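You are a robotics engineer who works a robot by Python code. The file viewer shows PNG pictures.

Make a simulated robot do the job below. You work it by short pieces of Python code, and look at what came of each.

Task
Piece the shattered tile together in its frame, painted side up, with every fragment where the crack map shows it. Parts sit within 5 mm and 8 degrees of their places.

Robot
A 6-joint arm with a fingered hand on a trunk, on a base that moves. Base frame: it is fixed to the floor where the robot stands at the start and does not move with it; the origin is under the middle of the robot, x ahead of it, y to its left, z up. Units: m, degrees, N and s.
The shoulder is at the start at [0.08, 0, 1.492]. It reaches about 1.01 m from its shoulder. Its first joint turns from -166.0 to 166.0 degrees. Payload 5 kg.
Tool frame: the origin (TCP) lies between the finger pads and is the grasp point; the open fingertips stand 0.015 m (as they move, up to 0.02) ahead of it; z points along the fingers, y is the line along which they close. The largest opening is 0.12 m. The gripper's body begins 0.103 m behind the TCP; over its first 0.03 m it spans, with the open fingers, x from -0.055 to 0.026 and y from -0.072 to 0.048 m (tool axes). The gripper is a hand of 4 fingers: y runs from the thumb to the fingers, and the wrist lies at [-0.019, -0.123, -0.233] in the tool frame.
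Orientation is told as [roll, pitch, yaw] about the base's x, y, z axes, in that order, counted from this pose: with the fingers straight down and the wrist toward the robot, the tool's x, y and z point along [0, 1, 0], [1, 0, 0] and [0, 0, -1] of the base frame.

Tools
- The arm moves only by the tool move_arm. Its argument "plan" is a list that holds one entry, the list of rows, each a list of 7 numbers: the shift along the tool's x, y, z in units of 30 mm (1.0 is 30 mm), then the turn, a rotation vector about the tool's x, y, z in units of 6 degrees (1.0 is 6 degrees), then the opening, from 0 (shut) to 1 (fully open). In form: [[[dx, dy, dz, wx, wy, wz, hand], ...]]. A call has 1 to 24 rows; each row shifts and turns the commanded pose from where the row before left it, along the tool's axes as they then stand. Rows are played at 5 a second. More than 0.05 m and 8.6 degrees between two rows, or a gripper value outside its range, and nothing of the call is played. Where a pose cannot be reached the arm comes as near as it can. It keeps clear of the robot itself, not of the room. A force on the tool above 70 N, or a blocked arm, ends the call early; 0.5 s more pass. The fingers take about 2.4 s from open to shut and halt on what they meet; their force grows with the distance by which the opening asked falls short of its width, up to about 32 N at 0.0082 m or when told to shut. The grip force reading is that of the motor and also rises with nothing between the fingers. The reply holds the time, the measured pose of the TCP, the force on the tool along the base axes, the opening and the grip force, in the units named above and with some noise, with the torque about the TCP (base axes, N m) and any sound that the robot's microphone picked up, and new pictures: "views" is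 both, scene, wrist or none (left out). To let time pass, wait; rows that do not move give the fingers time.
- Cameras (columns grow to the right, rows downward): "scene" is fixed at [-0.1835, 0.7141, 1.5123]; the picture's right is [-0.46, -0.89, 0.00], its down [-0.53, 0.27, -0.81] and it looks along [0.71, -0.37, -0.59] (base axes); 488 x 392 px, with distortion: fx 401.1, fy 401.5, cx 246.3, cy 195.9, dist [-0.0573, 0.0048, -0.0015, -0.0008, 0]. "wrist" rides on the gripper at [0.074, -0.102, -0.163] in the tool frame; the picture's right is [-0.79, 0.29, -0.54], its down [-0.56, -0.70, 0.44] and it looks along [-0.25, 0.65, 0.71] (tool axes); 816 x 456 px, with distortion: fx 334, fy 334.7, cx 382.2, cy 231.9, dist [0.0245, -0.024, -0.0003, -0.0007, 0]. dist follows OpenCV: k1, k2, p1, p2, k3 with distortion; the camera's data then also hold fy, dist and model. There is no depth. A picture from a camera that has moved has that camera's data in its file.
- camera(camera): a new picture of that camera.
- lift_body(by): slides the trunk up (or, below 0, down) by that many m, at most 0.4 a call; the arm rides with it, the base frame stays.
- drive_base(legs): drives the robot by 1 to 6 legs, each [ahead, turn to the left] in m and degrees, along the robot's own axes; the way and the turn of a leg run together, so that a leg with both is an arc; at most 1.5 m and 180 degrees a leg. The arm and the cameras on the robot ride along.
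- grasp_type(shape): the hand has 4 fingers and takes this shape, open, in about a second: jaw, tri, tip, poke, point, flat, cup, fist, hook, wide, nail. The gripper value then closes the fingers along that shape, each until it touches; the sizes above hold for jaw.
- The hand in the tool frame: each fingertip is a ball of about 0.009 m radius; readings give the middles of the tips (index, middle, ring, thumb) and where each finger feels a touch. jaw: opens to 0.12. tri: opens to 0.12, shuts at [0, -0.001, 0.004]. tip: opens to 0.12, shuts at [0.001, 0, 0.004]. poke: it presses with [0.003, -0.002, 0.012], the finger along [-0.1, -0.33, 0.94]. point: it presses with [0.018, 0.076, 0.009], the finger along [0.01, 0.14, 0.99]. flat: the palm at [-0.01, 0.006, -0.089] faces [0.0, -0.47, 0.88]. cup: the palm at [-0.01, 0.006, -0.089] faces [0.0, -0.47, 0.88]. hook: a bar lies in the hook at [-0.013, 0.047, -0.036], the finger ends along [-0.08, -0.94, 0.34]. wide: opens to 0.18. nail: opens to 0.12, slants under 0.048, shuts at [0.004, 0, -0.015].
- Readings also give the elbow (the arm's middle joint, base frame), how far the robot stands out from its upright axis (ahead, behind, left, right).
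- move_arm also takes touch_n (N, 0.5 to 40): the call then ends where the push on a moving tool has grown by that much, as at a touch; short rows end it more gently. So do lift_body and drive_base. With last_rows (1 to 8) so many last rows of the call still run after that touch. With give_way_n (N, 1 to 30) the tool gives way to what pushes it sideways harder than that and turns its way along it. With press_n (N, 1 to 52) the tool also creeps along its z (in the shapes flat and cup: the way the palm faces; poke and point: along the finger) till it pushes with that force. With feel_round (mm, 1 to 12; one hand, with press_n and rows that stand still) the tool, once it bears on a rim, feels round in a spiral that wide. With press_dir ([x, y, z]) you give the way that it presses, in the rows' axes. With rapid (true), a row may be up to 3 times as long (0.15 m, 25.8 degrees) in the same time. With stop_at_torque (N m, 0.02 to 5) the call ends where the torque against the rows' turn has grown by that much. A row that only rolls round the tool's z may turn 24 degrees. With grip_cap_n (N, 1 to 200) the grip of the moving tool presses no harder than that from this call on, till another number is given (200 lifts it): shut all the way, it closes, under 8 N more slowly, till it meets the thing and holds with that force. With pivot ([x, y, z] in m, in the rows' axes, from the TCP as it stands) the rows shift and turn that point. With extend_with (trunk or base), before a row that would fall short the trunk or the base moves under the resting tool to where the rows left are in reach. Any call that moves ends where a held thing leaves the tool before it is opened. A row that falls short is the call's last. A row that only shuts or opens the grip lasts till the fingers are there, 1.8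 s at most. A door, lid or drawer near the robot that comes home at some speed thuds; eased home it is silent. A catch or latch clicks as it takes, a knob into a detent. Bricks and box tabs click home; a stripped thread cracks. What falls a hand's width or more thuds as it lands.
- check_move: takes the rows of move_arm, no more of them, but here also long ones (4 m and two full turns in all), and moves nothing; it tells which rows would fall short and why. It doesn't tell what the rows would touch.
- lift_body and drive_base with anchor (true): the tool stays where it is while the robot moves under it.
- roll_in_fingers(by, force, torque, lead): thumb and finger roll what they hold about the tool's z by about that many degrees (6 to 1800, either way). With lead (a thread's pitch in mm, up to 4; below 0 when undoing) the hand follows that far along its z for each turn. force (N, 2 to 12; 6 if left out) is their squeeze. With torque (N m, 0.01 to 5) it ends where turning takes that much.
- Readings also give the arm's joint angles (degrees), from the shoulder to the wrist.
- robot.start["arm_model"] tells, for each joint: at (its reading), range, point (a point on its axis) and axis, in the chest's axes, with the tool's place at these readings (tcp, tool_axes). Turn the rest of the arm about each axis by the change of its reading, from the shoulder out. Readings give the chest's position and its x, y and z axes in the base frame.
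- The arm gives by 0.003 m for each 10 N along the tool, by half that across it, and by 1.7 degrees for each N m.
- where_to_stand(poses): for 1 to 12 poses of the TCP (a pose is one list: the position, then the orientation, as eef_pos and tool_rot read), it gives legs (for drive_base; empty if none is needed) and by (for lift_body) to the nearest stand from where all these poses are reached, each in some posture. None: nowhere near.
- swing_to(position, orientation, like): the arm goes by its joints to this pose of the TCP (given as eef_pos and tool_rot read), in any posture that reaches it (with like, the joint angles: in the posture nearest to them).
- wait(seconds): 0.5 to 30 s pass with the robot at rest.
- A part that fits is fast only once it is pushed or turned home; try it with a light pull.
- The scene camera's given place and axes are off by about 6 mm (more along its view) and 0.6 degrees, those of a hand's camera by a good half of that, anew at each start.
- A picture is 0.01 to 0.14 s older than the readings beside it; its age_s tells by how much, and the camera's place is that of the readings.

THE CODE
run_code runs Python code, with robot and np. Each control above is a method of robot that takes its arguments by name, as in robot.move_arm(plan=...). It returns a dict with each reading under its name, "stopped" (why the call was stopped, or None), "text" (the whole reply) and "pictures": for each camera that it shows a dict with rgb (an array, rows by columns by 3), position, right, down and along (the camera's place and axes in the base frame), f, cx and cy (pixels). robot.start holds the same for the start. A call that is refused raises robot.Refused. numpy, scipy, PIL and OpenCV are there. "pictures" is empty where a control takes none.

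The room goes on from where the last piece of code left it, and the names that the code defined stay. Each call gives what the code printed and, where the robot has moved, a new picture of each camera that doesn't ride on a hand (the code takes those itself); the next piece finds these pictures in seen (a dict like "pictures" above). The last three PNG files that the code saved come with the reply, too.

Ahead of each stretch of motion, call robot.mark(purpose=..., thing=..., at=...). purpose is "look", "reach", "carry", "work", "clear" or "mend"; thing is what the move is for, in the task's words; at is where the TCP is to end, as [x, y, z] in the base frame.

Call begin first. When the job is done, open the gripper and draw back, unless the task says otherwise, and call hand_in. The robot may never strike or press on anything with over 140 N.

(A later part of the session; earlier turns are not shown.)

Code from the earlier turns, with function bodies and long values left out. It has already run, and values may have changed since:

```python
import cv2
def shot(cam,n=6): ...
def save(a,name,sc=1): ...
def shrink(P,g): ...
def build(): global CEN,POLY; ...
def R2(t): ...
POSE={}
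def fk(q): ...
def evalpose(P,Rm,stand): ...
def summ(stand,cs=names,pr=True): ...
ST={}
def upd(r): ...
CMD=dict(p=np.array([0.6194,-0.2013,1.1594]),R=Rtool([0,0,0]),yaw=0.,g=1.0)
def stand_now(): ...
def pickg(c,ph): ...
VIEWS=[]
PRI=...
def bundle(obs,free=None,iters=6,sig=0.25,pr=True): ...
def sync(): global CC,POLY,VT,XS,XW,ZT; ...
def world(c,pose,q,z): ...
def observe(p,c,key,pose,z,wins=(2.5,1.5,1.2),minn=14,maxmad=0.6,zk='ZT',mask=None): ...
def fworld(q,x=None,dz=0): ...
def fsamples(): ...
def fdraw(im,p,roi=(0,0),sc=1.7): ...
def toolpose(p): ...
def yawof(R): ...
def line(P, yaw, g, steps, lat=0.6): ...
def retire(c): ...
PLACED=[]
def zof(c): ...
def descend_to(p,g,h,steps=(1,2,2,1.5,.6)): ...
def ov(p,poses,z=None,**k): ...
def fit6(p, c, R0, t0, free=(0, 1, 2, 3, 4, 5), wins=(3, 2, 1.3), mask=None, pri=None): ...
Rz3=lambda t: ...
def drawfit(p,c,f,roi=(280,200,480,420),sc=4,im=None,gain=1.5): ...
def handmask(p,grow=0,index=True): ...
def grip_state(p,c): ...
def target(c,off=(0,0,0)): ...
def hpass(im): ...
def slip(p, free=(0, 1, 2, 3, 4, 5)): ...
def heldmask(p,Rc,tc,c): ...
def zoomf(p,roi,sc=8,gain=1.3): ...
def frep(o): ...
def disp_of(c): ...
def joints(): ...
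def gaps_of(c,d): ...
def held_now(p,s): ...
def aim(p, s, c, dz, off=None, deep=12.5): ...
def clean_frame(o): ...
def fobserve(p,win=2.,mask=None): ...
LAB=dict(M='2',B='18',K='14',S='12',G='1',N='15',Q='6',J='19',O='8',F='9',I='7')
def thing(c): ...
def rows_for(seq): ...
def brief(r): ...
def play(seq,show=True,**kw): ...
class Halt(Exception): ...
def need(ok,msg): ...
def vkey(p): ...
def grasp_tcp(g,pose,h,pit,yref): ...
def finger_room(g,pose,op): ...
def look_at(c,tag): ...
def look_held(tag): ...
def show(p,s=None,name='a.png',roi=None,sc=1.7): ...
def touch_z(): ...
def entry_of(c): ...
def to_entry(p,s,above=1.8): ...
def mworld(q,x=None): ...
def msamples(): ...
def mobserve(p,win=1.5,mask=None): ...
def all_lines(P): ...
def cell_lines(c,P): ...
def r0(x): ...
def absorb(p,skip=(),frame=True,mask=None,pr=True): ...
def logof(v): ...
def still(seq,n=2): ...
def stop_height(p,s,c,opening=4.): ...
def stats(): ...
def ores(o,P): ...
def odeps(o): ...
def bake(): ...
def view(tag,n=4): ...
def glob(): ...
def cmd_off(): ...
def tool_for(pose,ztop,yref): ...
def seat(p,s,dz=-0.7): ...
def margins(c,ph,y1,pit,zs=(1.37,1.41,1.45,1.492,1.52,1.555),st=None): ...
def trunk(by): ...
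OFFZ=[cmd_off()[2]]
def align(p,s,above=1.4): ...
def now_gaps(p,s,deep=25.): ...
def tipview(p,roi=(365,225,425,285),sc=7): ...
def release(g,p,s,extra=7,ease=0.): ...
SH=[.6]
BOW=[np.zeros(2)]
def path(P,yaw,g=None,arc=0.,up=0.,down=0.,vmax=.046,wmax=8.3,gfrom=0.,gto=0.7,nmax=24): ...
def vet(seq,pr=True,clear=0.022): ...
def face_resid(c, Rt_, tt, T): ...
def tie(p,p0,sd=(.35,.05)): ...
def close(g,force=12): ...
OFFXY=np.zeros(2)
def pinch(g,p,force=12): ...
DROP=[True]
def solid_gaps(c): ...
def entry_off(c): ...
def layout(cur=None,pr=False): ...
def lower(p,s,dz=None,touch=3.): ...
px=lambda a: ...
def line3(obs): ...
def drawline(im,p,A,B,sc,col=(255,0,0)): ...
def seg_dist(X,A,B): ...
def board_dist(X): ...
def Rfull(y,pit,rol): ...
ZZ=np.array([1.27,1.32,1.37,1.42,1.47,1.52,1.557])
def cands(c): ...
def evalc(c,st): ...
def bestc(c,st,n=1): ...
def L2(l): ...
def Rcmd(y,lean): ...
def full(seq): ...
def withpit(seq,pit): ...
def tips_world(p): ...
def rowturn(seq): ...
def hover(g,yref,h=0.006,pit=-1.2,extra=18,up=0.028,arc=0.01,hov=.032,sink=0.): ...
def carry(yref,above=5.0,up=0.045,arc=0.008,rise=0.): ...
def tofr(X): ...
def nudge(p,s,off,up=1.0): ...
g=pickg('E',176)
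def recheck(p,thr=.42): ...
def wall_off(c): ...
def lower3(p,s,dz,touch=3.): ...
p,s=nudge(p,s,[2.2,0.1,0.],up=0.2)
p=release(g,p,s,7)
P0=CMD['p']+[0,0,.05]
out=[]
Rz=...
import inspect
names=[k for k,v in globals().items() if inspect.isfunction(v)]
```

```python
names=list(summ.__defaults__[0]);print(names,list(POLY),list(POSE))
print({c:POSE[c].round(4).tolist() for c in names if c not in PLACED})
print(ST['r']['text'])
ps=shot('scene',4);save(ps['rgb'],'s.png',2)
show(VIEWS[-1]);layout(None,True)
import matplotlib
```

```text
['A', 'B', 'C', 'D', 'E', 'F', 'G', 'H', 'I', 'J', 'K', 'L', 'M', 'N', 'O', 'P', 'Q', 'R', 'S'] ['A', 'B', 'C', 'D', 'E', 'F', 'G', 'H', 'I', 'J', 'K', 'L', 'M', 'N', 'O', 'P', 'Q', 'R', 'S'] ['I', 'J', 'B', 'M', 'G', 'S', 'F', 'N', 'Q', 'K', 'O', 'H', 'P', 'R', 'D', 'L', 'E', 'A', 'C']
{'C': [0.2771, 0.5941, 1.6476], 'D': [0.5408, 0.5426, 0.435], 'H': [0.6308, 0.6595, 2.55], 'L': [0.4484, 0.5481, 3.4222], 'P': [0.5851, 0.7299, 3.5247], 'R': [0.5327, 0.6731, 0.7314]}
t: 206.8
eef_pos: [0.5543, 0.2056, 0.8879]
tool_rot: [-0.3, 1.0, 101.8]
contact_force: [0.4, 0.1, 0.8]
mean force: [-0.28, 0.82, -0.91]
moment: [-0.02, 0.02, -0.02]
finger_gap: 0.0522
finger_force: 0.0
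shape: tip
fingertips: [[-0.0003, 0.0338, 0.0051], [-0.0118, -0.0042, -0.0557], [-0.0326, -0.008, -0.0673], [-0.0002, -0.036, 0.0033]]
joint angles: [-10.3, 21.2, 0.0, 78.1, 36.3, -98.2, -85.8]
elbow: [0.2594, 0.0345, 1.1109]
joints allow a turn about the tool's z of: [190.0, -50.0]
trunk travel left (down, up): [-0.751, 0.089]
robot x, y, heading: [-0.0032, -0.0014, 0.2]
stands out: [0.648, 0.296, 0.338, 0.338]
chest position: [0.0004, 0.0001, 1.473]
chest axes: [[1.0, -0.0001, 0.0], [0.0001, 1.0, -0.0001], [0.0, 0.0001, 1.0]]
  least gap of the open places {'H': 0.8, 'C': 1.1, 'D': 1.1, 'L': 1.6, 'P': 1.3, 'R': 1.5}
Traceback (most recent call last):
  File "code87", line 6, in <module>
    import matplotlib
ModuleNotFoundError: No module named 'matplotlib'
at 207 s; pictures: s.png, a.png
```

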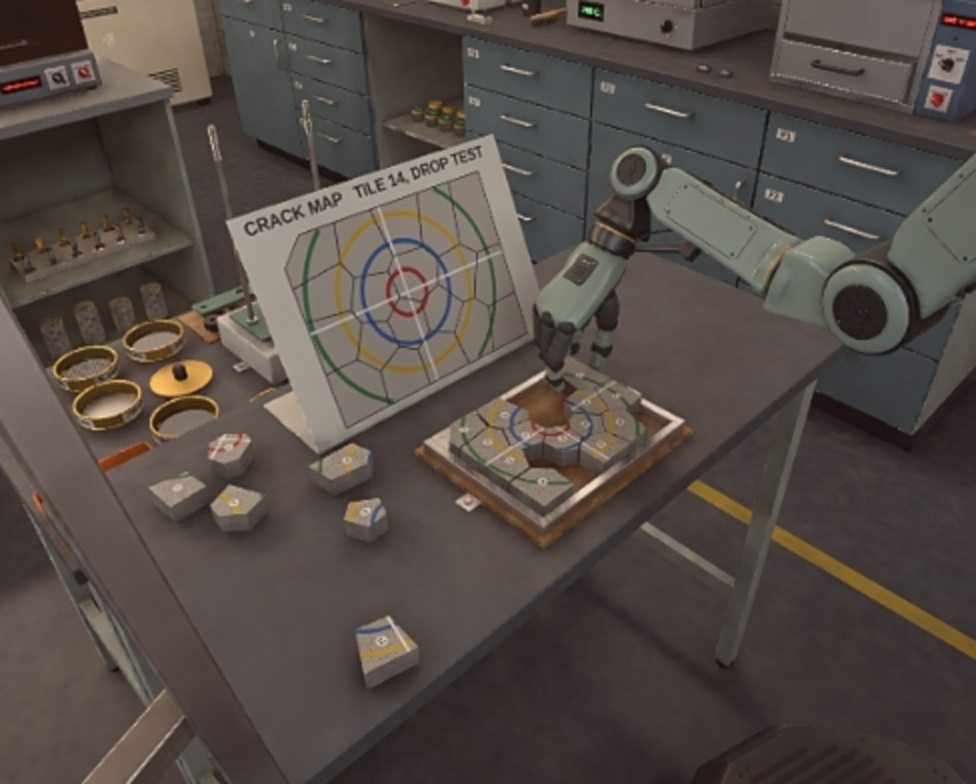

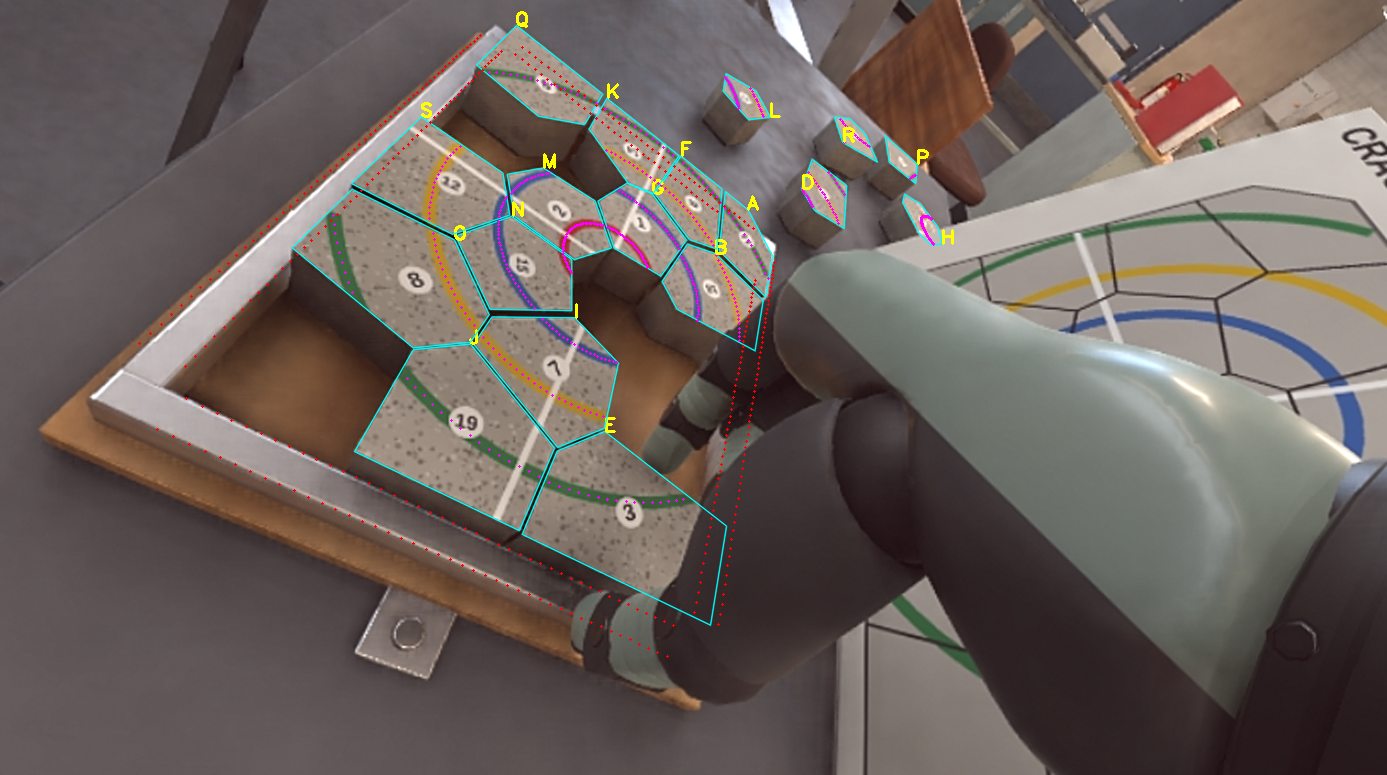

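```python
for c in 'CHPR': print(c, pickg(c,{'C':88,'H':228,'P':172,'R':358}[c]))
seq=line(CMD['p']+[0,0,.05],CMD['yaw'],CMD['g'],[.6,1.5,1.8,1.1]);print(vet(seq))
r=play(seq)
robot.mark(purpose='reach',thing=thing('C'),at=[0.277,0.594,0.872])
st0=stand_now();cm0=dict(CMD);p_before=ST['p'].copy()
r=upd(robot.drive_base(legs=[[0,45]]));print(r['text']);print(st0,stand_now())
```

```text
C {'c': 'C', 'ph': 88, 'mid': array([-0.06638306, -1.90096217]), 'w': np.float64(47.85930438240702), 'an': np.float64(2.105772163130559), 'off': np.float64(0.2734204171567486), 'mg': np.float64(16.08248160857812), 'cost': np.float64(0.035466006414438096), 'ed': (np.int64(2), np.int64(0))}
H {'c': 'H', 'ph': 228, 'mid': array([ 5.25467035, -3.13095664]), 'w': np.float64(50.45869054839234), 'an': np.float64(11.3353869772635), 'off': np.float64(4.484052680882542), 'mg': np.float64(5.183997672639869), 'cost': np.float64(3.5985865255758887), 'ed': (np.int64(3), np.int64(0))}
P {'c': 'P', 'ph': 172, 'mid': array([0.35456457, 0.95999677]), 'w': np.float64(42.74356677432799), 'an': np.float64(8.486732710012644), 'off': np.float64(0.06840400774291), 'mg': np.float64(18.412848087254766), 'cost': np.float64(0.5004635004560846), 'ed': (np.int64(3), np.int64(1))}
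R {'c': 'R', 'ph': 358, 'mid': array([-0.37638604,  1.01375323]), 'w': np.float64(46.88561454857435), 'an': np.float64(3.539133796012902), 'off': np.float64(0.4718925674295158), 'mg': np.float64(12.039711728496627), 'cost': np.float64(0.10090007904748385), 'ed': (np.int64(4), np.int64(1))}
  rows 4 joint margin 10.5 board 0.101 | every row is in reach
True
  t 208.0 pos [0.5539, 0.2063, 0.9384] rot [-0.4, 1.0, 101.8] F [0.3, -0.4, -0.7] gap 0.052 ff 0.0 chest 1.4729  
t: 210.7
eef_pos: [0.2408, 0.5385, 0.9376]
tool_rot: [-0.1, 1.1, 147.8]
contact_force: [0.4, 0.5, 0.0]
moment: [-0.04, 0.0, -0.01]
finger_gap: 0.052
finger_force: 0.0
shape: tip
fingertips: [[-0.0003, 0.0338, 0.0051], [-0.0118, -0.0042, -0.0557], [-0.0327, -0.0096, -0.0648], [-0.0002, -0.036, 0.0033]]
joint angles: [-10.4, 22.1, 0.0, 85.1, 37.3, -104.9, -81.3]
elbow: [0.1631, 0.2139, 1.1104]
trunk travel left (down, up): [-0.751, 0.089]
robot x, y, heading: [-0.0003, 0.0021, 45.5]
stands out: [0.65, 0.296, 0.338, 0.338]
chest position: [0.001, 0.0002, 1.4727]
chest axes: [[0.7009, 0.7133, 0.0], [-0.7133, 0.7009, -0.0004], [-0.0002, 0.0003, 1.0]]
(0.0003, 0.0001, np.float64(0.0), 1.4729) (0.001, 0.0002, np.float64(45.502368448263894), 1.4727)
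at 211 s; pictures: scene
```

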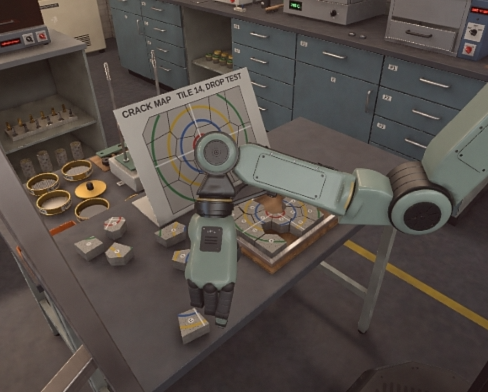

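```python
st1=stand_now();dth=st1[2]-st0[2]
CMD['p']=np.r_[R2(np.radians(dth))@(cm0['p'][:2]-st0[:2])+st1[:2],cm0['p'][2]];CMD['yaw']=cm0['yaw']+dth;CMD['R']=Rcmd(CMD['yaw'],CMD['pit'])[0]
print(CMD['p'],CMD['yaw'],ST['p'])
p=view('turned');k=vkey(p);PRI[k]=(np.zeros(6),np.array([3,3,1.5,.3,.3,.6]))
new=absorb(p);show(p);print(cmd_off()*1000,yawof(toolpose(p)[1]))
```

```text
[0.24093571 0.54088737 0.9382    ] 147.2879689971676 [0.2408 0.5385 0.9376]
turned [0. 0. 0. 0. 0. 0.] []
[1.39393982 2.47805848 1.98659911] 147.73106230402016
at 211 s; pictures: a.png
```

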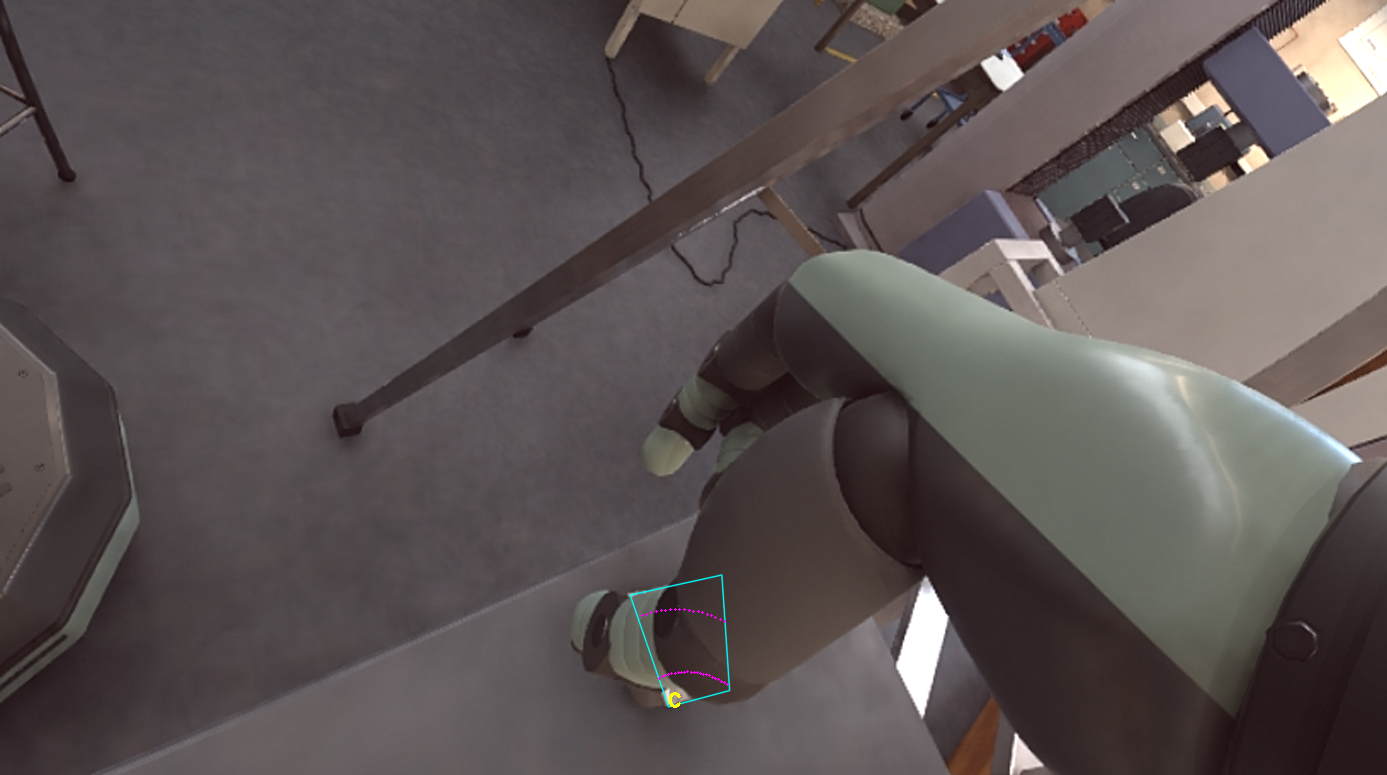

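```python
def drawlay(gr={},name='lay.png',sc=4.5):
    L_,gaps,J_=layout();im=np.full((int(215*sc),int(275*sc),3),255,np.uint8);f=lambda q:np.int32(np.round((np.c_[np.atleast_2d(q)[:,0]+137,107-np.atleast_2d(q)[:,1]])*sc*16))
    cv2.polylines(im,[f(np.array([[-121,-91],[121,-91],[121,91],[-96.5,91],[-121,66.5]]))],True,(0,0,0),1,cv2.LINE_AA,4)
    for c in names:
        d=L_[c];Q=(shrink(POLY[c],.7)-CEN[c])@R2(np.radians(d[2])).T+CEN[c]+d[:2]
        if c in PLACED: cv2.fillPoly(im,[f(Q)],(190,190,190),cv2.LINE_AA,4)
        cv2.polylines(im,[f(Q)],True,(0,0,0) if c in PLACED else (0,0,255),1,cv2.LINE_AA,4);cv2.putText(im,c,tuple(int(v) for v in f(CEN[c])[0]//16),0,.8,(200,0,0),2)
    for c,g_ in gr.items():
        d=R2(np.radians(g_['ph']))@[1,0]
        for sg,col in((1,(255,0,0)),(-1,(0,160,0))): cv2.circle(im,tuple(int(v) for v in f(CEN[c]+g_['mid']+sg*d*(g_['w']/2+9))[0]//16),int(9*sc),col,1)
    save(im,name)
drawlay({c:pickg(c,ph) for c,ph in dict(C=88,H=228,P=172,R=358,L=132,D=94).items()})
st=(st1[0],st1[1],st1[2])
for c in 'CLHPRD':
    for b in bestc(c,st,4): print(b)
print(ZZ)
```

```text
(np.float64(0.5), 'C', 88, -10, 'an2', 182, 15, [-12, -8, -3, 3, 10, -12, -99], [-92, -85, 16, 16, 16, 16, 16])
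(np.float64(0.7), 'C', 90, -10, 'an4', 184, 17, [-13, -8, -3, 3, 10, -99, -99], [-92, -84, 16, 16, 16, 16, 16])
(np.float64(1.8), 'C', 88, -20, 'an2', 182, 15, [-8, -4, 1, 6, 12, 11, -11], [-91, -85, 16, 16, 16, 16, 16])
(np.float64(2.0), 'C', 90, -20, 'an4', 184, 17, [-9, -5, 0, 5, 11, 8, -99], [-91, -84, 16, 16, 16, 16, 16])
(np.float64(4.3), 'L', 132, 0, 'an18', -32, 59, [-3, 1, 7, 12, 13, 7, -99], [-98, -90, -81, 27, 33, 33, 33])
(np.float64(4.7), 'L', 132, -10, 'an18', -32, 59, [-6, -2, 4, 8, 0, -99, -99], [-96, -86, -81, 24, 31, 35, 35])
(np.float64(4.7), 'L', 132, 10, 'an18', -32, 59, [-99, 6, 12, 17, 18, 18, 11], [-99, -92, -84, 23, 31, 31, 31])
(np.float64(5.3), 'L', 168, 0, 'an19', 4, 95, [-90, 16, 19, 19, 19, 19, 19], [-107, -101, 5, 12, 18, 25, 30])
(np.float64(5.8), 'H', 228, 0, 'an11', 14, 155, [6, -6, -99, -99, -99, -99, -99], [-30, -26, -21, -15, -8, -1, 6])
(np.float64(111.2), 'H', 252, -10, 'an15', 38, 179, [7, 0, -99, -99, -99, -99, -99], [-36, -32, -26, -20, -13, -5, 2])
(np.float64(112.5), 'H', 252, -20, 'an15', 38, 179, [2, -99, -99, -99, -99, -99, -99], [-33, -29, -24, -18, -12, -4, 2])
(np.float64(117.3), 'H', 222, 10, 'an19', 8, 149, [3, 3, -5, -99, -99, -99, -99], [-31, -27, -21, -15, -8, 1, -99])
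(np.float64(4.8), 'P', 172, 20, 'an8', 14, 99, [8, 7, -14, -99, -99, -99, -99], [-125, -122, -17, -12, -6, 0, 5])
(np.float64(6.4), 'P', 178, 10, 'an14', 20, 105, [4, -10, -99, -99, -99, -99, -99], [-125, -121, -16, -11, -5, 1, 6])
(np.float64(6.8), 'P', 180, 10, 'an16', 22, 107, [4, -9, -99, -99, -99, -99, -99], [-126, -122, -17, -12, -6, 1, 5])
(np.float64(9.8), 'P', 170, 30, 'an11', 12, 97, [10, 10, 3, -99, -99, -99, -99], [-126, -123, -19, -14, -8, -2, 4])
(np.float64(2.8), 'R', 2, 10, 'an9', 44, -71, [15, 15, 15, 15, -2, -99, -99], [-125, -121, -16, -11, -5, 1, 6])
(np.float64(3.0), 'R', 358, 20, 'an4', 40, -75, [11, 11, 11, 11, -2, -99, -99], [-121, -117, -12, -7, -1, 5, 9])
(np.float64(3.3), 'R', 0, 20, 'an6', 42, -73, [11, 11, 11, 11, -5, -99, -99], [-120, -116, -11, -6, 0, 6, 10])
(np.float64(3.6), 'R', 358, 10, 'an4', 40, -75, [14, 14, 14, 14, 1, -99, -99], [-127, -123, -18, -13, -7, -1, 4])
(np.float64(0.3), 'D', 94, 0, 'an4', 119, 21, [8, 8, 8, -9, -99, -99, -99], [-92, -84, 17, 17, 17, 17, 17])
(np.float64(0.7), 'D', 94, -10, 'an4', 119, 21, [9, 9, 9, 9, 5, -99, -99], [-92, -84, 17, 17, 17, 17, 17])
(np.float64(1.3), 'D', 88, 0, 'an10', 113, 15, [8, 8, 8, 4, -99, -99, -99], [-92, -84, 17, 17, 17, 17, 17])
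(np.float64(1.7), 'D', 88, -10, 'an10', 113, 15, [9, 9, 9, 9, 9, -15, -99], [-93, -85, 17, 17, 17, 17, 17])
[1.27  1.32  1.37  1.42  1.47  1.52  1.557]
at 211 s; pictures: lay.png
```

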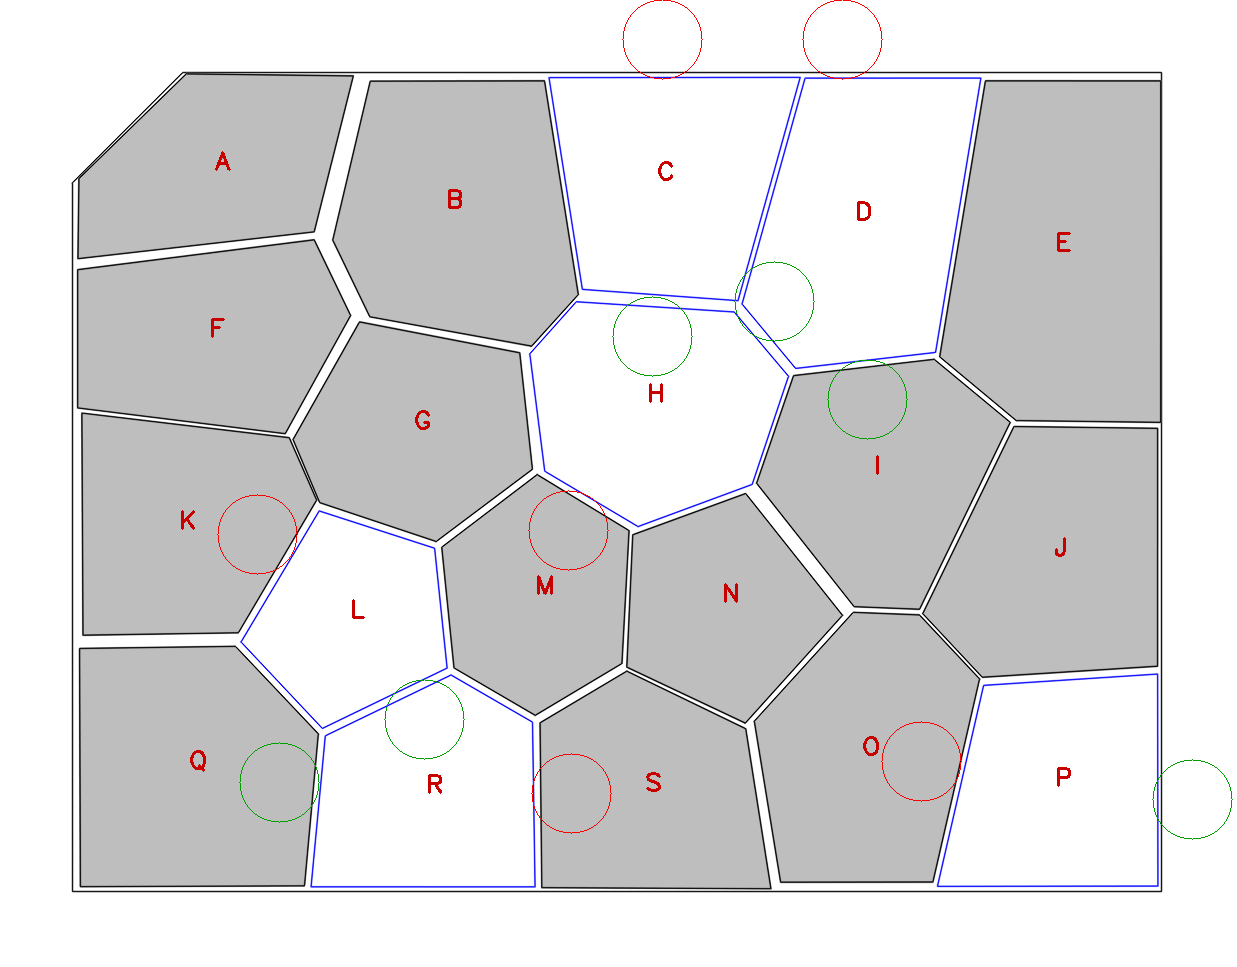

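```python
g=pickg('C',88)
try:
    p=hover(g,182,h=.0037,pit=[-3,-10],up=0,arc=0)
except Halt as e:
    print('HALT',e);p=VIEWS[-1]
brief(ST['r']);show(p);print(POSE['C'],cmd_off()*1000)
```

```text
rows 8 joint margin 8.4 board 0.135 | every row is in reach
  hoverC [-0.42  0.18 -0.32 -0.01 -0.01  0.04] [('C', 73, 0.14)]
  t 212.6 pos [0.2769, 0.5901, 0.9096] rot [-10.0, -3.0, -176.8] F [-0.2, -0.2, 1.3] gap 0.0647 ff 0.0 chest 1.4726  
[0.27711247 0.5940786  1.64718994] [0.5916716  3.0111514  1.56696511]
at 213 s; pictures: scene, a.png
```

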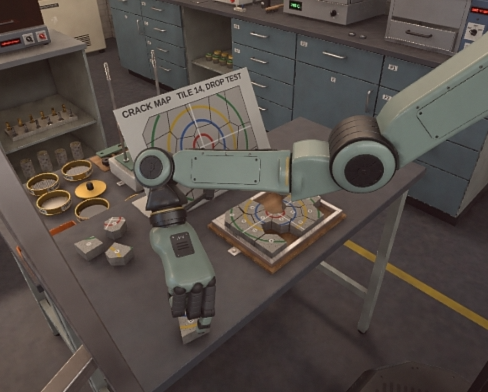

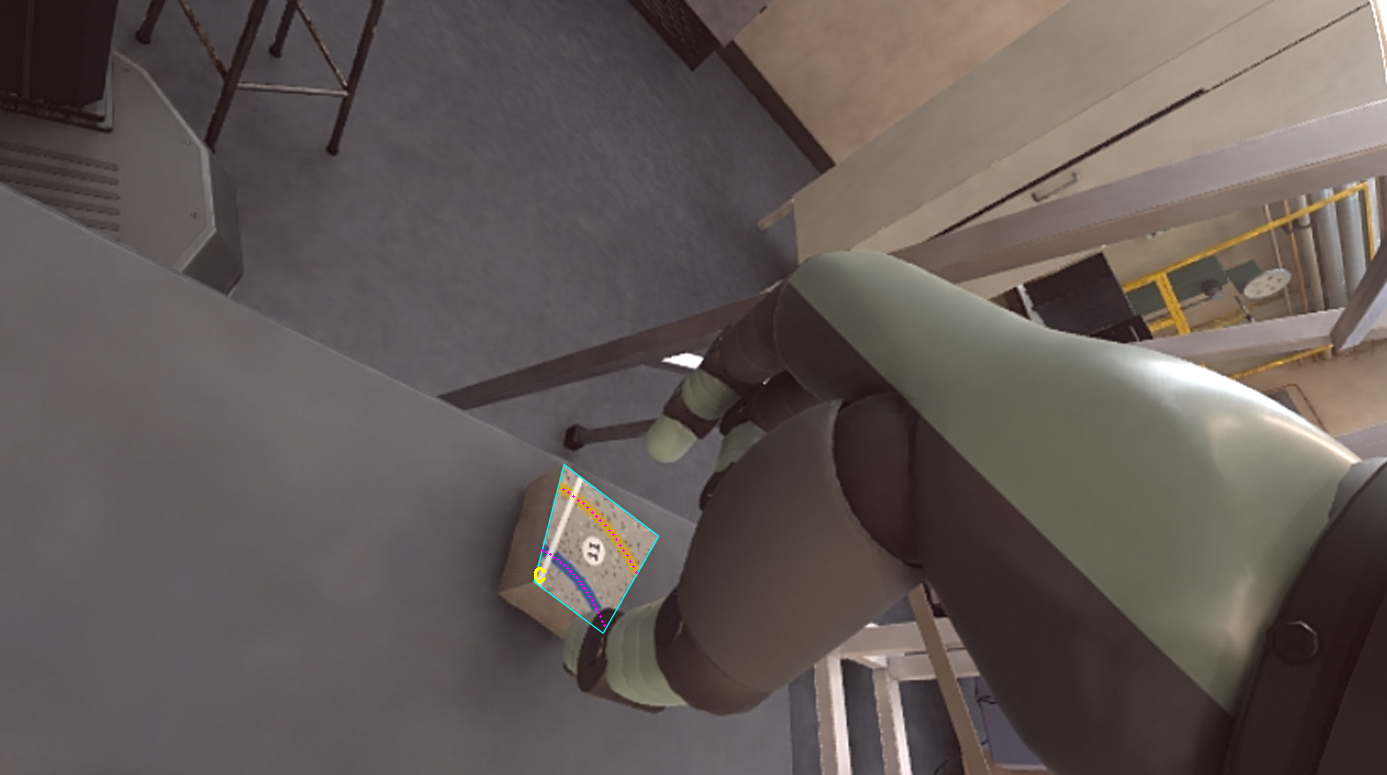

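```python
LAB['C']='11'
print(CMD['yaw'],yawof(toolpose(p)[1]))
CMD['p']=CMD['p']-[.0005,.0025,0];CMD['yaw']+=.5;CMD['R']=Rcmd(CMD['yaw'],CMD['pit'])[0]
robot.mark(purpose='reach',thing=thing('C'),at=grasp_tcp(g,POSE['C'],g['h'],g['pit'],182)[0].round(3).tolist())
try:
    p=pinch(g,p)
except Halt as e:
    print('HALT',e);p=VIEWS[-1]
brief(ST['r']);show(p,roi=(250,180,520,430),sc=3.5);print(cmd_off()*1000)
```

```text
182.3990299669182 -177.01081068946303
  atC [ 0.53  0.03  0.01  0.04 -0.02 -0.  ] [('C', 66, 0.17)]
  grasp error mm [-0.  -0.8 -1.3]
  t 215.8 pos [0.2769, 0.5945, 0.8774] rot [-9.8, -2.8, -177.5] F [-0.8, -0.2, -0.7] gap 0.0448 ff 12.3 chest 1.4721 [[0.0, 0.0242, 0.0037], None, None, [-0.0002, -0.0259, 0.004]] 
in hand C moved [-1.16 -0.13 -0.01] mad 0.16 n 51 top centre in tool [0.1 2.  1.5] tips under top [2.2 0.7]
  t 215.8 pos [0.2769, 0.5945, 0.8774] rot [-9.8, -2.8, -177.5] F [-0.8, -0.2, -0.7] gap 0.0448 ff 12.3 chest 1.4721 [[0.0, 0.0242, 0.0037], None, None, [-0.0002, -0.0259, 0.004]] 
[ 0.15755736 -0.14747008  0.60482814]
at 216 s; pictures: scene, a.png
```

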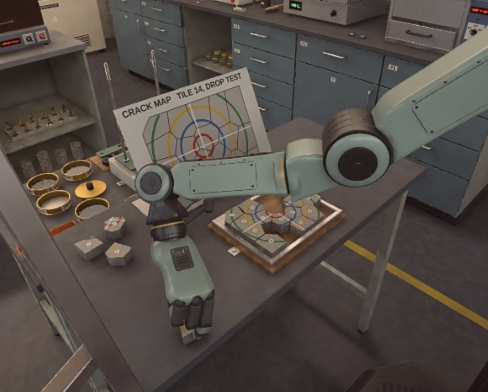

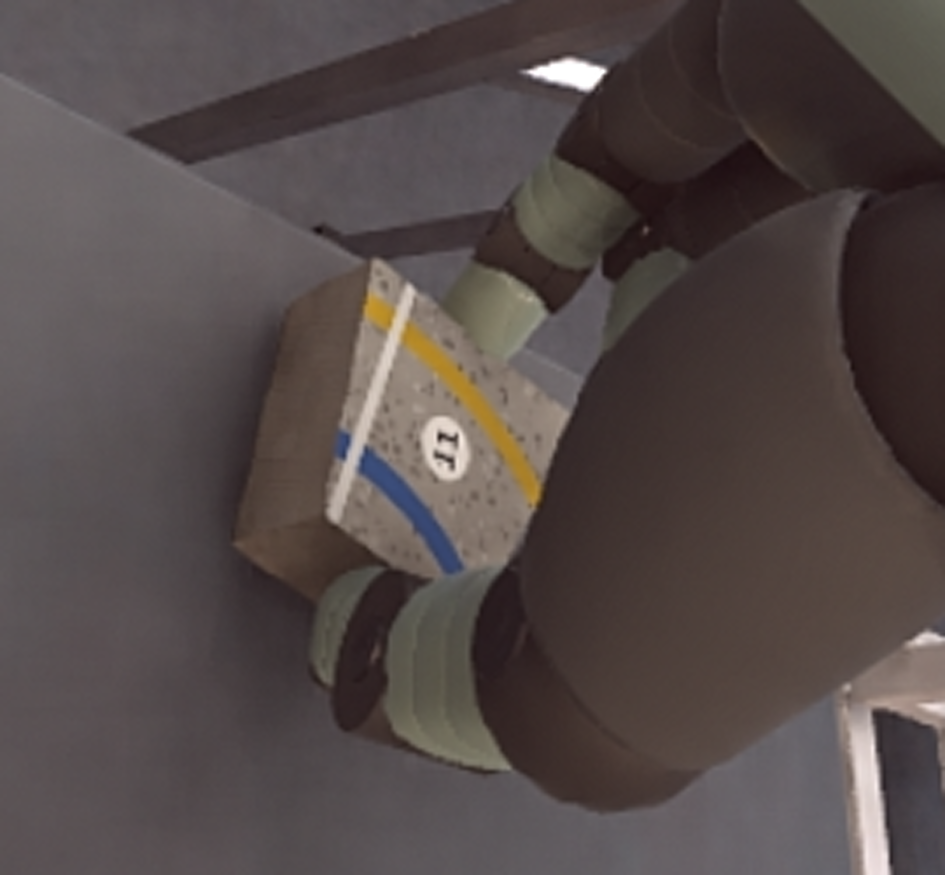

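```python
print(entry_off('C'),gaps_of('C',entry_off('C')),layout('C')[0]['C'])
try:
    p,s=carry(15,above=5)
    aim(p,s,'C',0,entry_off('C'),25);stop_height(p,s,'C');print(now_gaps(p,s));show(p,s)
except Halt as e:
    print('HALT',e)
brief(ST['r']);print(cmd_off()*1000)
```

```text
[3.7966001  0.24672475 0.01336993] {'B': [2.7, 2.8], 'wall': [1.9, 1.9]} [1.54304539 1.07366637 0.04099942]
  rows 23 joint margin 9.4 board 0.089 | every row is in reach
  preC slip [ 0.07 -0.21  0.16  0.18 -0.33 -0.28] rms 0.028 [ 1.37 -0.04 -0.69  0.1   0.05 -0.09] [('A', 55, 0.35), ('B', 56, 0.22), ('D', 17, 0.24), ('E', 19, 0.17), ('F', 69, 0.44), ('G', 56, 0.22), ('I', 29, 0.29), ('K', 48, 0.39), ('M', 22, 0.2), ('frame', 47, 0.22), ('map', 253, 0.15)]
  held: off by [ 1.31 -1.14] mm -0.24 deg; top 27.6 over seat; tilt [-0.   0.3]
  tips under top [0.7 3.7] must stop 0.0 mm above seat None
(array([ 2.3, -0.7,  0.3]), {'B': [1.2, 1.1], 'wall': [2.7, 2.9]}, 'dz 27.6')
  t 220.5 pos [0.5413, 0.293, 0.9151] rot [-9.9, -3.1, 14.7] F [0.3, -0.4, -1.4] gap 0.0442 ff 11.7 chest 1.4722 [[-0.0002, 0.0241, 0.0035], None, None, [-0.0006, -0.0251, 0.0042]] 
[ 1.19473188 -1.34551385  2.83535705]
at 221 s; pictures: scene, a.png
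```

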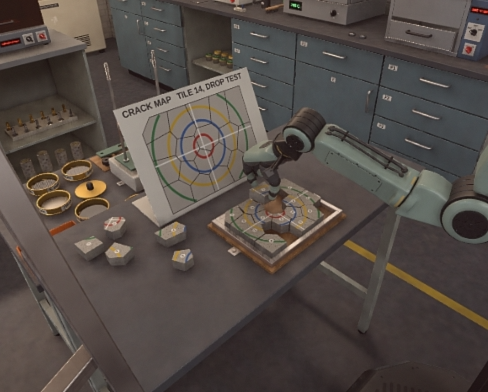

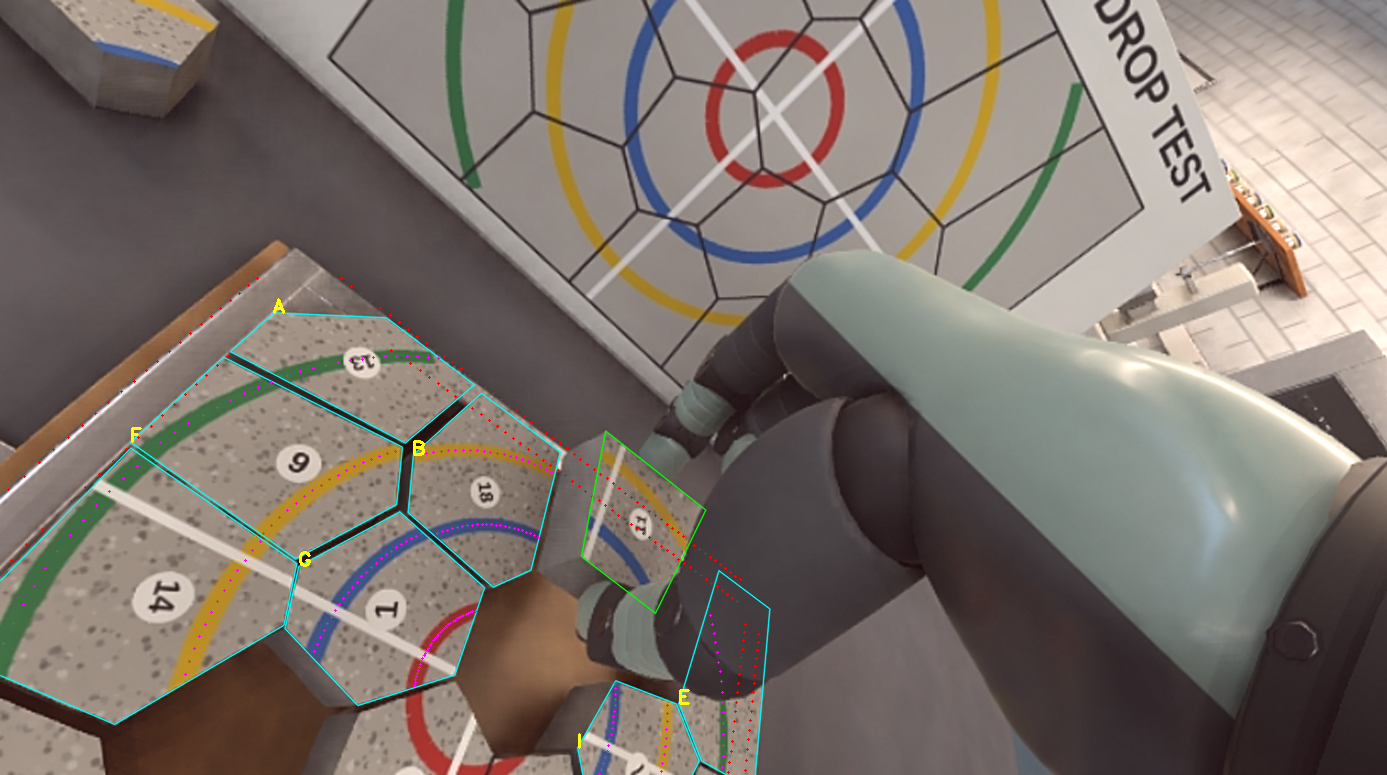

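```python
recheck(p,.5)
PLACED.remove('B');L_,_,_=layout(None,True);PLACED.append('B')
print({c:L_[c].round(2).tolist() for c in 'BCDH'},disp_of('B'))
def allgaps(L_):
    J_=joints();x=np.concatenate([L_[n] for n in names]);out={}
    for row,g0,a,b in J_: out.setdefault((a,b),[]).append(float(round(g0+row@x,1)))
    return out
print({k:v for k,v in allgaps(L_).items() if set(k)&set('BCDH')})
L2_=dict(L_);L2_['B']=disp_of('B')+[-2.2,0,0]
for x in (-1,-1.5,-2): L2_['C']=np.array([x,0,0]);print(x,{k:v for k,v in allgaps(L2_).items() if 'B' in k})
```

```text
least gap of the open places {'B': 1.7, 'H': 1.7, 'C': 1.7, 'D': 1.6, 'L': 1.6, 'P': 1.3, 'R': 1.5}
{'B': [0.4, 0.37, -0.22], 'C': [0.79, 0.39, -0.08], 'D': [1.19, 0.49, -0.08], 'H': [0.72, -0.06, -0.05]} [ 2.5931386  -0.20534331  0.08813743]
{('A', 'B'): [2.2, 1.9], ('B', 'F'): [2.1, 2.0], ('B', 'G'): [1.9, 2.1], ('B', 'H'): [2.0, 2.0], ('B', 'C'): [1.9, 1.8], ('B', 'wall'): [1.8, 1.7], ('C', 'H'): [1.9, 1.9], ('C', 'D'): [1.8, 1.8], ('C', 'wall'): [1.8, 1.7], ('D', 'H'): [2.2, 2.2], ('D', 'I'): [1.8, 1.7], ('D', 'E'): [1.8, 1.7], ('D', 'wall'): [1.7, 1.6], ('G', 'H'): [2.1, 1.9], ('H', 'M'): [1.9, 2.0], ('H', 'N'): [2.3, 2.1], ('H', 'I'): [1.8, 1.7]}
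-1 {('A', 'B'): [2.4, 1.9], ('B', 'F'): [1.8, 1.8], ('B', 'G'): [1.2, 1.6], ('B', 'H'): [1.6, 1.6], ('B', 'C'): [0.1, 0.2], ('B', 'wall'): [2.3, 2.4]}
-1.5 {('A', 'B'): [2.4, 1.9], ('B', 'F'): [1.8, 1.8], ('B', 'G'): [1.2, 1.6], ('B', 'H'): [1.6, 1.6], ('B', 'C'): [-0.4, -0.3], ('B', 'wall'): [2.3, 2.4]}
-2 {('A', 'B'): [2.4, 1.9], ('B', 'F'): [1.8, 1.8], ('B', 'G'): [1.2, 1.6], ('B', 'H'): [1.6, 1.6], ('B', 'C'): [-0.9, -0.8], ('B', 'wall'): [2.3, 2.4]}
at 221 s; pictures: none, as the robot has not moved
```

```python
c='C';robot.mark(purpose='carry',thing=thing(c)+' to its place in the frame',at=(CMD['p']-[0,0,.028]).round(3).tolist())
def via(p,s,c,pts,deep=20):
    import io,contextlib
    seq=[]
    with contextlib.redirect_stdout(io.StringIO()):
        for x,y,t,dz in pts:
            P,yw=aim(p,s,c,dz/1000,np.array([x,y,t],float),deep=deep);seq.append((P,yw,0.))
    return seq
seq=via(p,s,c,[(3.3,-.6,0,27),(3.6,-.6,0,25.5),(3.6,-.6,0,23.5),(3.6,-.6,0,20),(3.5,-.6,0,16),(3.4,-.6,0,12.5),(3.2,-.6,0,9.5),(2.8,-.5,0,6),(2.2,-.4,0,3.5),(1.2,-.3,0,2.2),(.2,-.1,0,1.8),(-.8,.1,0,1.8),(-1.7,.3,0,1.8)])
r=play(still(seq,1),touch_n=4)
p,s=look_held('push');print(now_gaps(p,s,12));recheck(p,.4);print(disp_of('B'),gaps_of('B',disp_of('B')));show(p,s,roi=(100,170,500,456),sc=3)
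```

```text
t 223.5 pos [0.5411, 0.2979, 0.8907] rot [-9.9, -3.2, 14.4] F [-0.5, -0.6, -1.1] gap 0.0444 ff 11.7 chest 1.4721 [[0.0005, 0.0245, 0.004], None, None, [0.0001, -0.0247, 0.0041]] 
  pushC slip [-0.1  -0.17  0.24  0.06  0.06 -0.49] rms 0.024 [-0.2  -0.31 -0.3   0.01  0.03 -0.03] [('A', 57, 0.35), ('B', 53, 4.89), ('E', 23, 0.2), ('F', 68, 0.57), ('G', 54, 0.29), ('I', 19, 0.35), ('K', 48, 0.42), ('M', 20, 0.34), ('frame', 57, 0.48), ('map', 234, 0.17)]
(array([-2.2,  0.5,  0.1]), {'B': [-3.2, -3.2], 'wall': [1.6, 1.7]}, 'dz 2.8')
  shifted B [ 2.6 -0.2  0.1] -> [-1.  -0.2 -0.1]
  shifted F [-0.4  0.7  0. ] -> [-0.4  0.4  0. ]
  shifted K [0.7 1.  0.3] -> [0.7 1.1 0.3]
[-1.01478389 -0.19351866 -0.06650548] {'A': [1.0, 0.6], 'F': [0.6, 0.6], 'G': [1.0, 1.3], 'wall': [2.3, 2.3]}
at 224 s; pictures: scene, a.png
```

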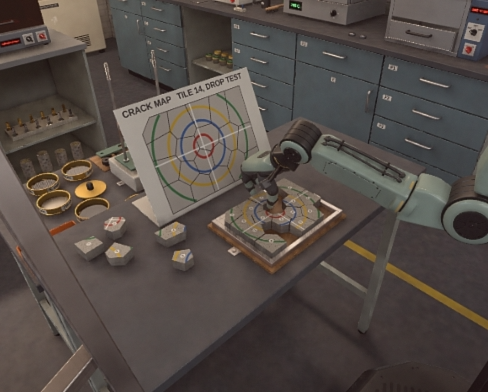

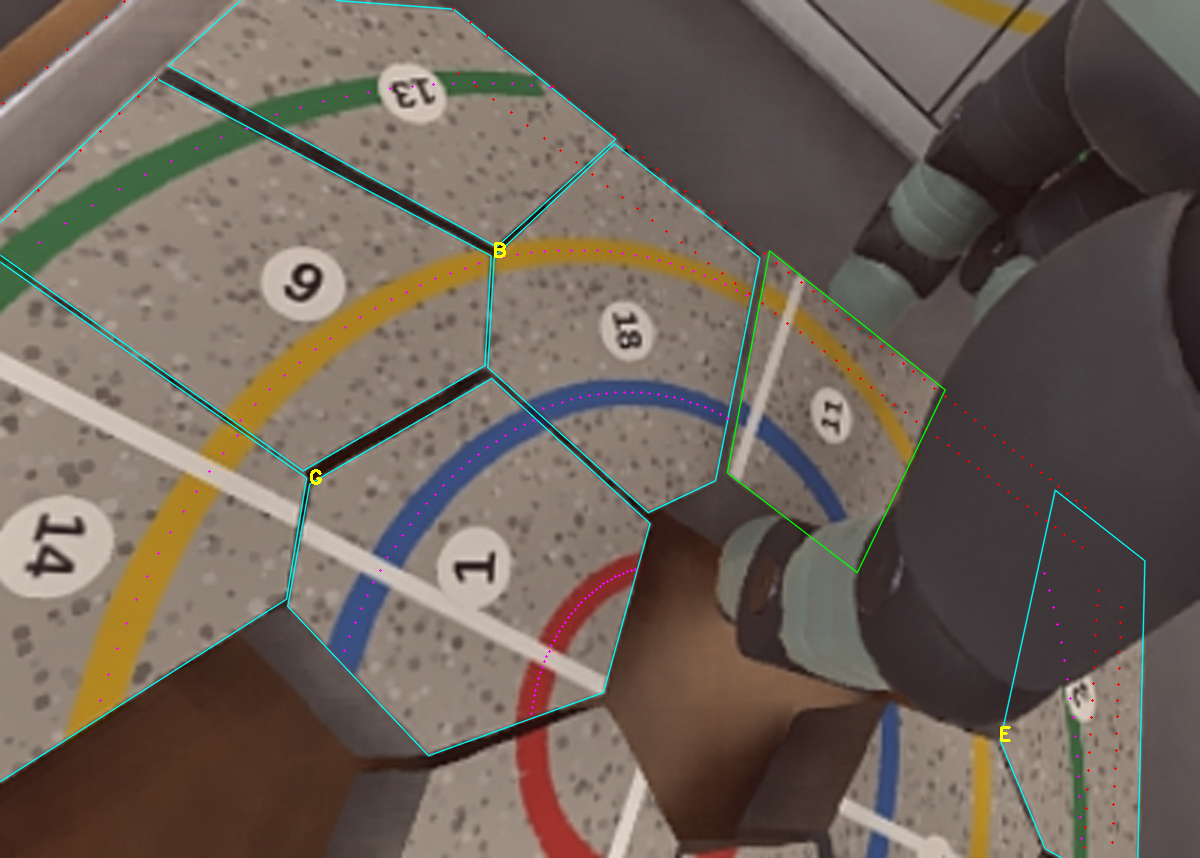

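```python
SH[0]=.7;d=layout('C')[0]['C'];print(d,gaps_of('C',d))
seq=via(p,s,'C',[(*d,1.2),(*d,-.3),(*d,-.3)],deep=12.5)
r=play(seq);p,s=look_held('seat');print(now_gaps(p,s,12));aim(p,s,'C',0)
```

```text
[-0.39137921  0.77184502 -0.0792349 ] {'B': [2.2, 2.3], 'wall': [1.4, 1.3]}
  t 224.3 pos [0.5419, 0.2962, 0.8871] rot [-9.8, -3.2, 14.4] F [0.0, -0.5, -0.2] gap 0.0444 ff 12.1 chest 1.4722 [[0.0003, 0.0235, 0.0033], None, None, [-0.0006, -0.0262, 0.0039]] 
  seatC slip [-0.09 -0.17  0.22  0.08  0.   -0.54] rms 0.022 [ 0.1  -0.73 -0.09  0.03  0.06  0.1 ] [('A', 57, 0.38), ('B', 52, 0.14), ('E', 25, 0.22), ('F', 69, 0.24), ('G', 54, 0.25), ('I', 19, 0.32), ('K', 48, 0.21), ('M', 19, 0.27), ('frame', 54, 0.51), ('map', 231, 0.17)]
(array([-0.3,  1.2,  0.2]), {'B': [2.5, 2.3], 'wall': [0.8, 1.0]}, 'dz -0.1')
  held: off by [-0.43 -0.07] mm -0.25 deg; top -0.1 over seat; tilt [-0.1 -0. ]
at 224 s; pictures: scene
```

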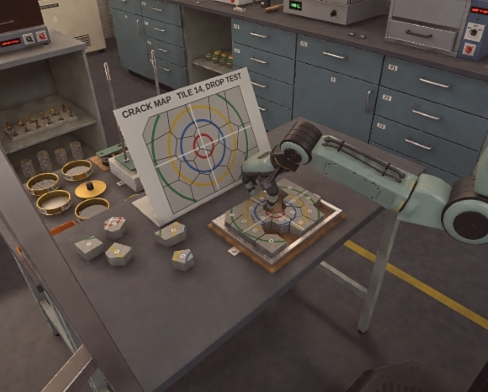

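```python
p=release(g,p,s,extra=7);recheck(p);glob();print(cmd_off()*1000);show(p)
```

```text
t 225.8 pos [0.5417, 0.2964, 0.8867] rot [-9.8, -3.2, 14.4] F [-0.4, -0.8, -0.4] gap 0.0552 ff 0.1 chest 1.4721  
  free fit [-1.1  0.5  1.3 -0.2  0.6 -0.3] mad 0.13 n 60
  rests at [-0.63  1.15  0.  ] held [-0.3  1.2  0.2] aim [-0.39  0.77 -0.08] mad 0.14 {'B': [2.1, 2.0], 'wall': [1.0, 1.0]}
  shifted A [-0.   1.3 -0.7] -> [-0.3  1.1 -0.7]
  XW [ 1.86  4.07 -0.15 -0.32 -0.08 -0.01] ZT [875.6] ZF [884.5] sc [-0.33] fr [475.32 285.31 -73.36 869.91] {'M': [0.3, -0.4, -0.2], 'F': [-0.4, 0.3, 0.1], 'G': [0.2, -0.1, -0.6], 'K': [0.7, 1.0, 0.3], 'Q': [0.2, -0.6, 0.2], 'S': [0.5, -1.0, -0.3], 'J': [0.6, -0.2, -0.0], 'I': [1.1, 0.1, 0.2], 'N': [-0.2, -1.2, 0.3], 'O': [1.1, 0.4, 0.1], 'A': [-0.4, 1.0, -0.6], 'E': [1.4, -0.3, -0.1], 'B': [-1.1, -0.3, -0.1], 'C': [-0.7, 1.1, 0.1]}
  least gap of the open places {'H': 1.8, 'D': 1.6, 'L': 1.5, 'P': 1.3, 'R': 1.5}
[ 1.04916266 -2.38703565  2.20579922]
at 226 s; pictures: scene, a.png
```

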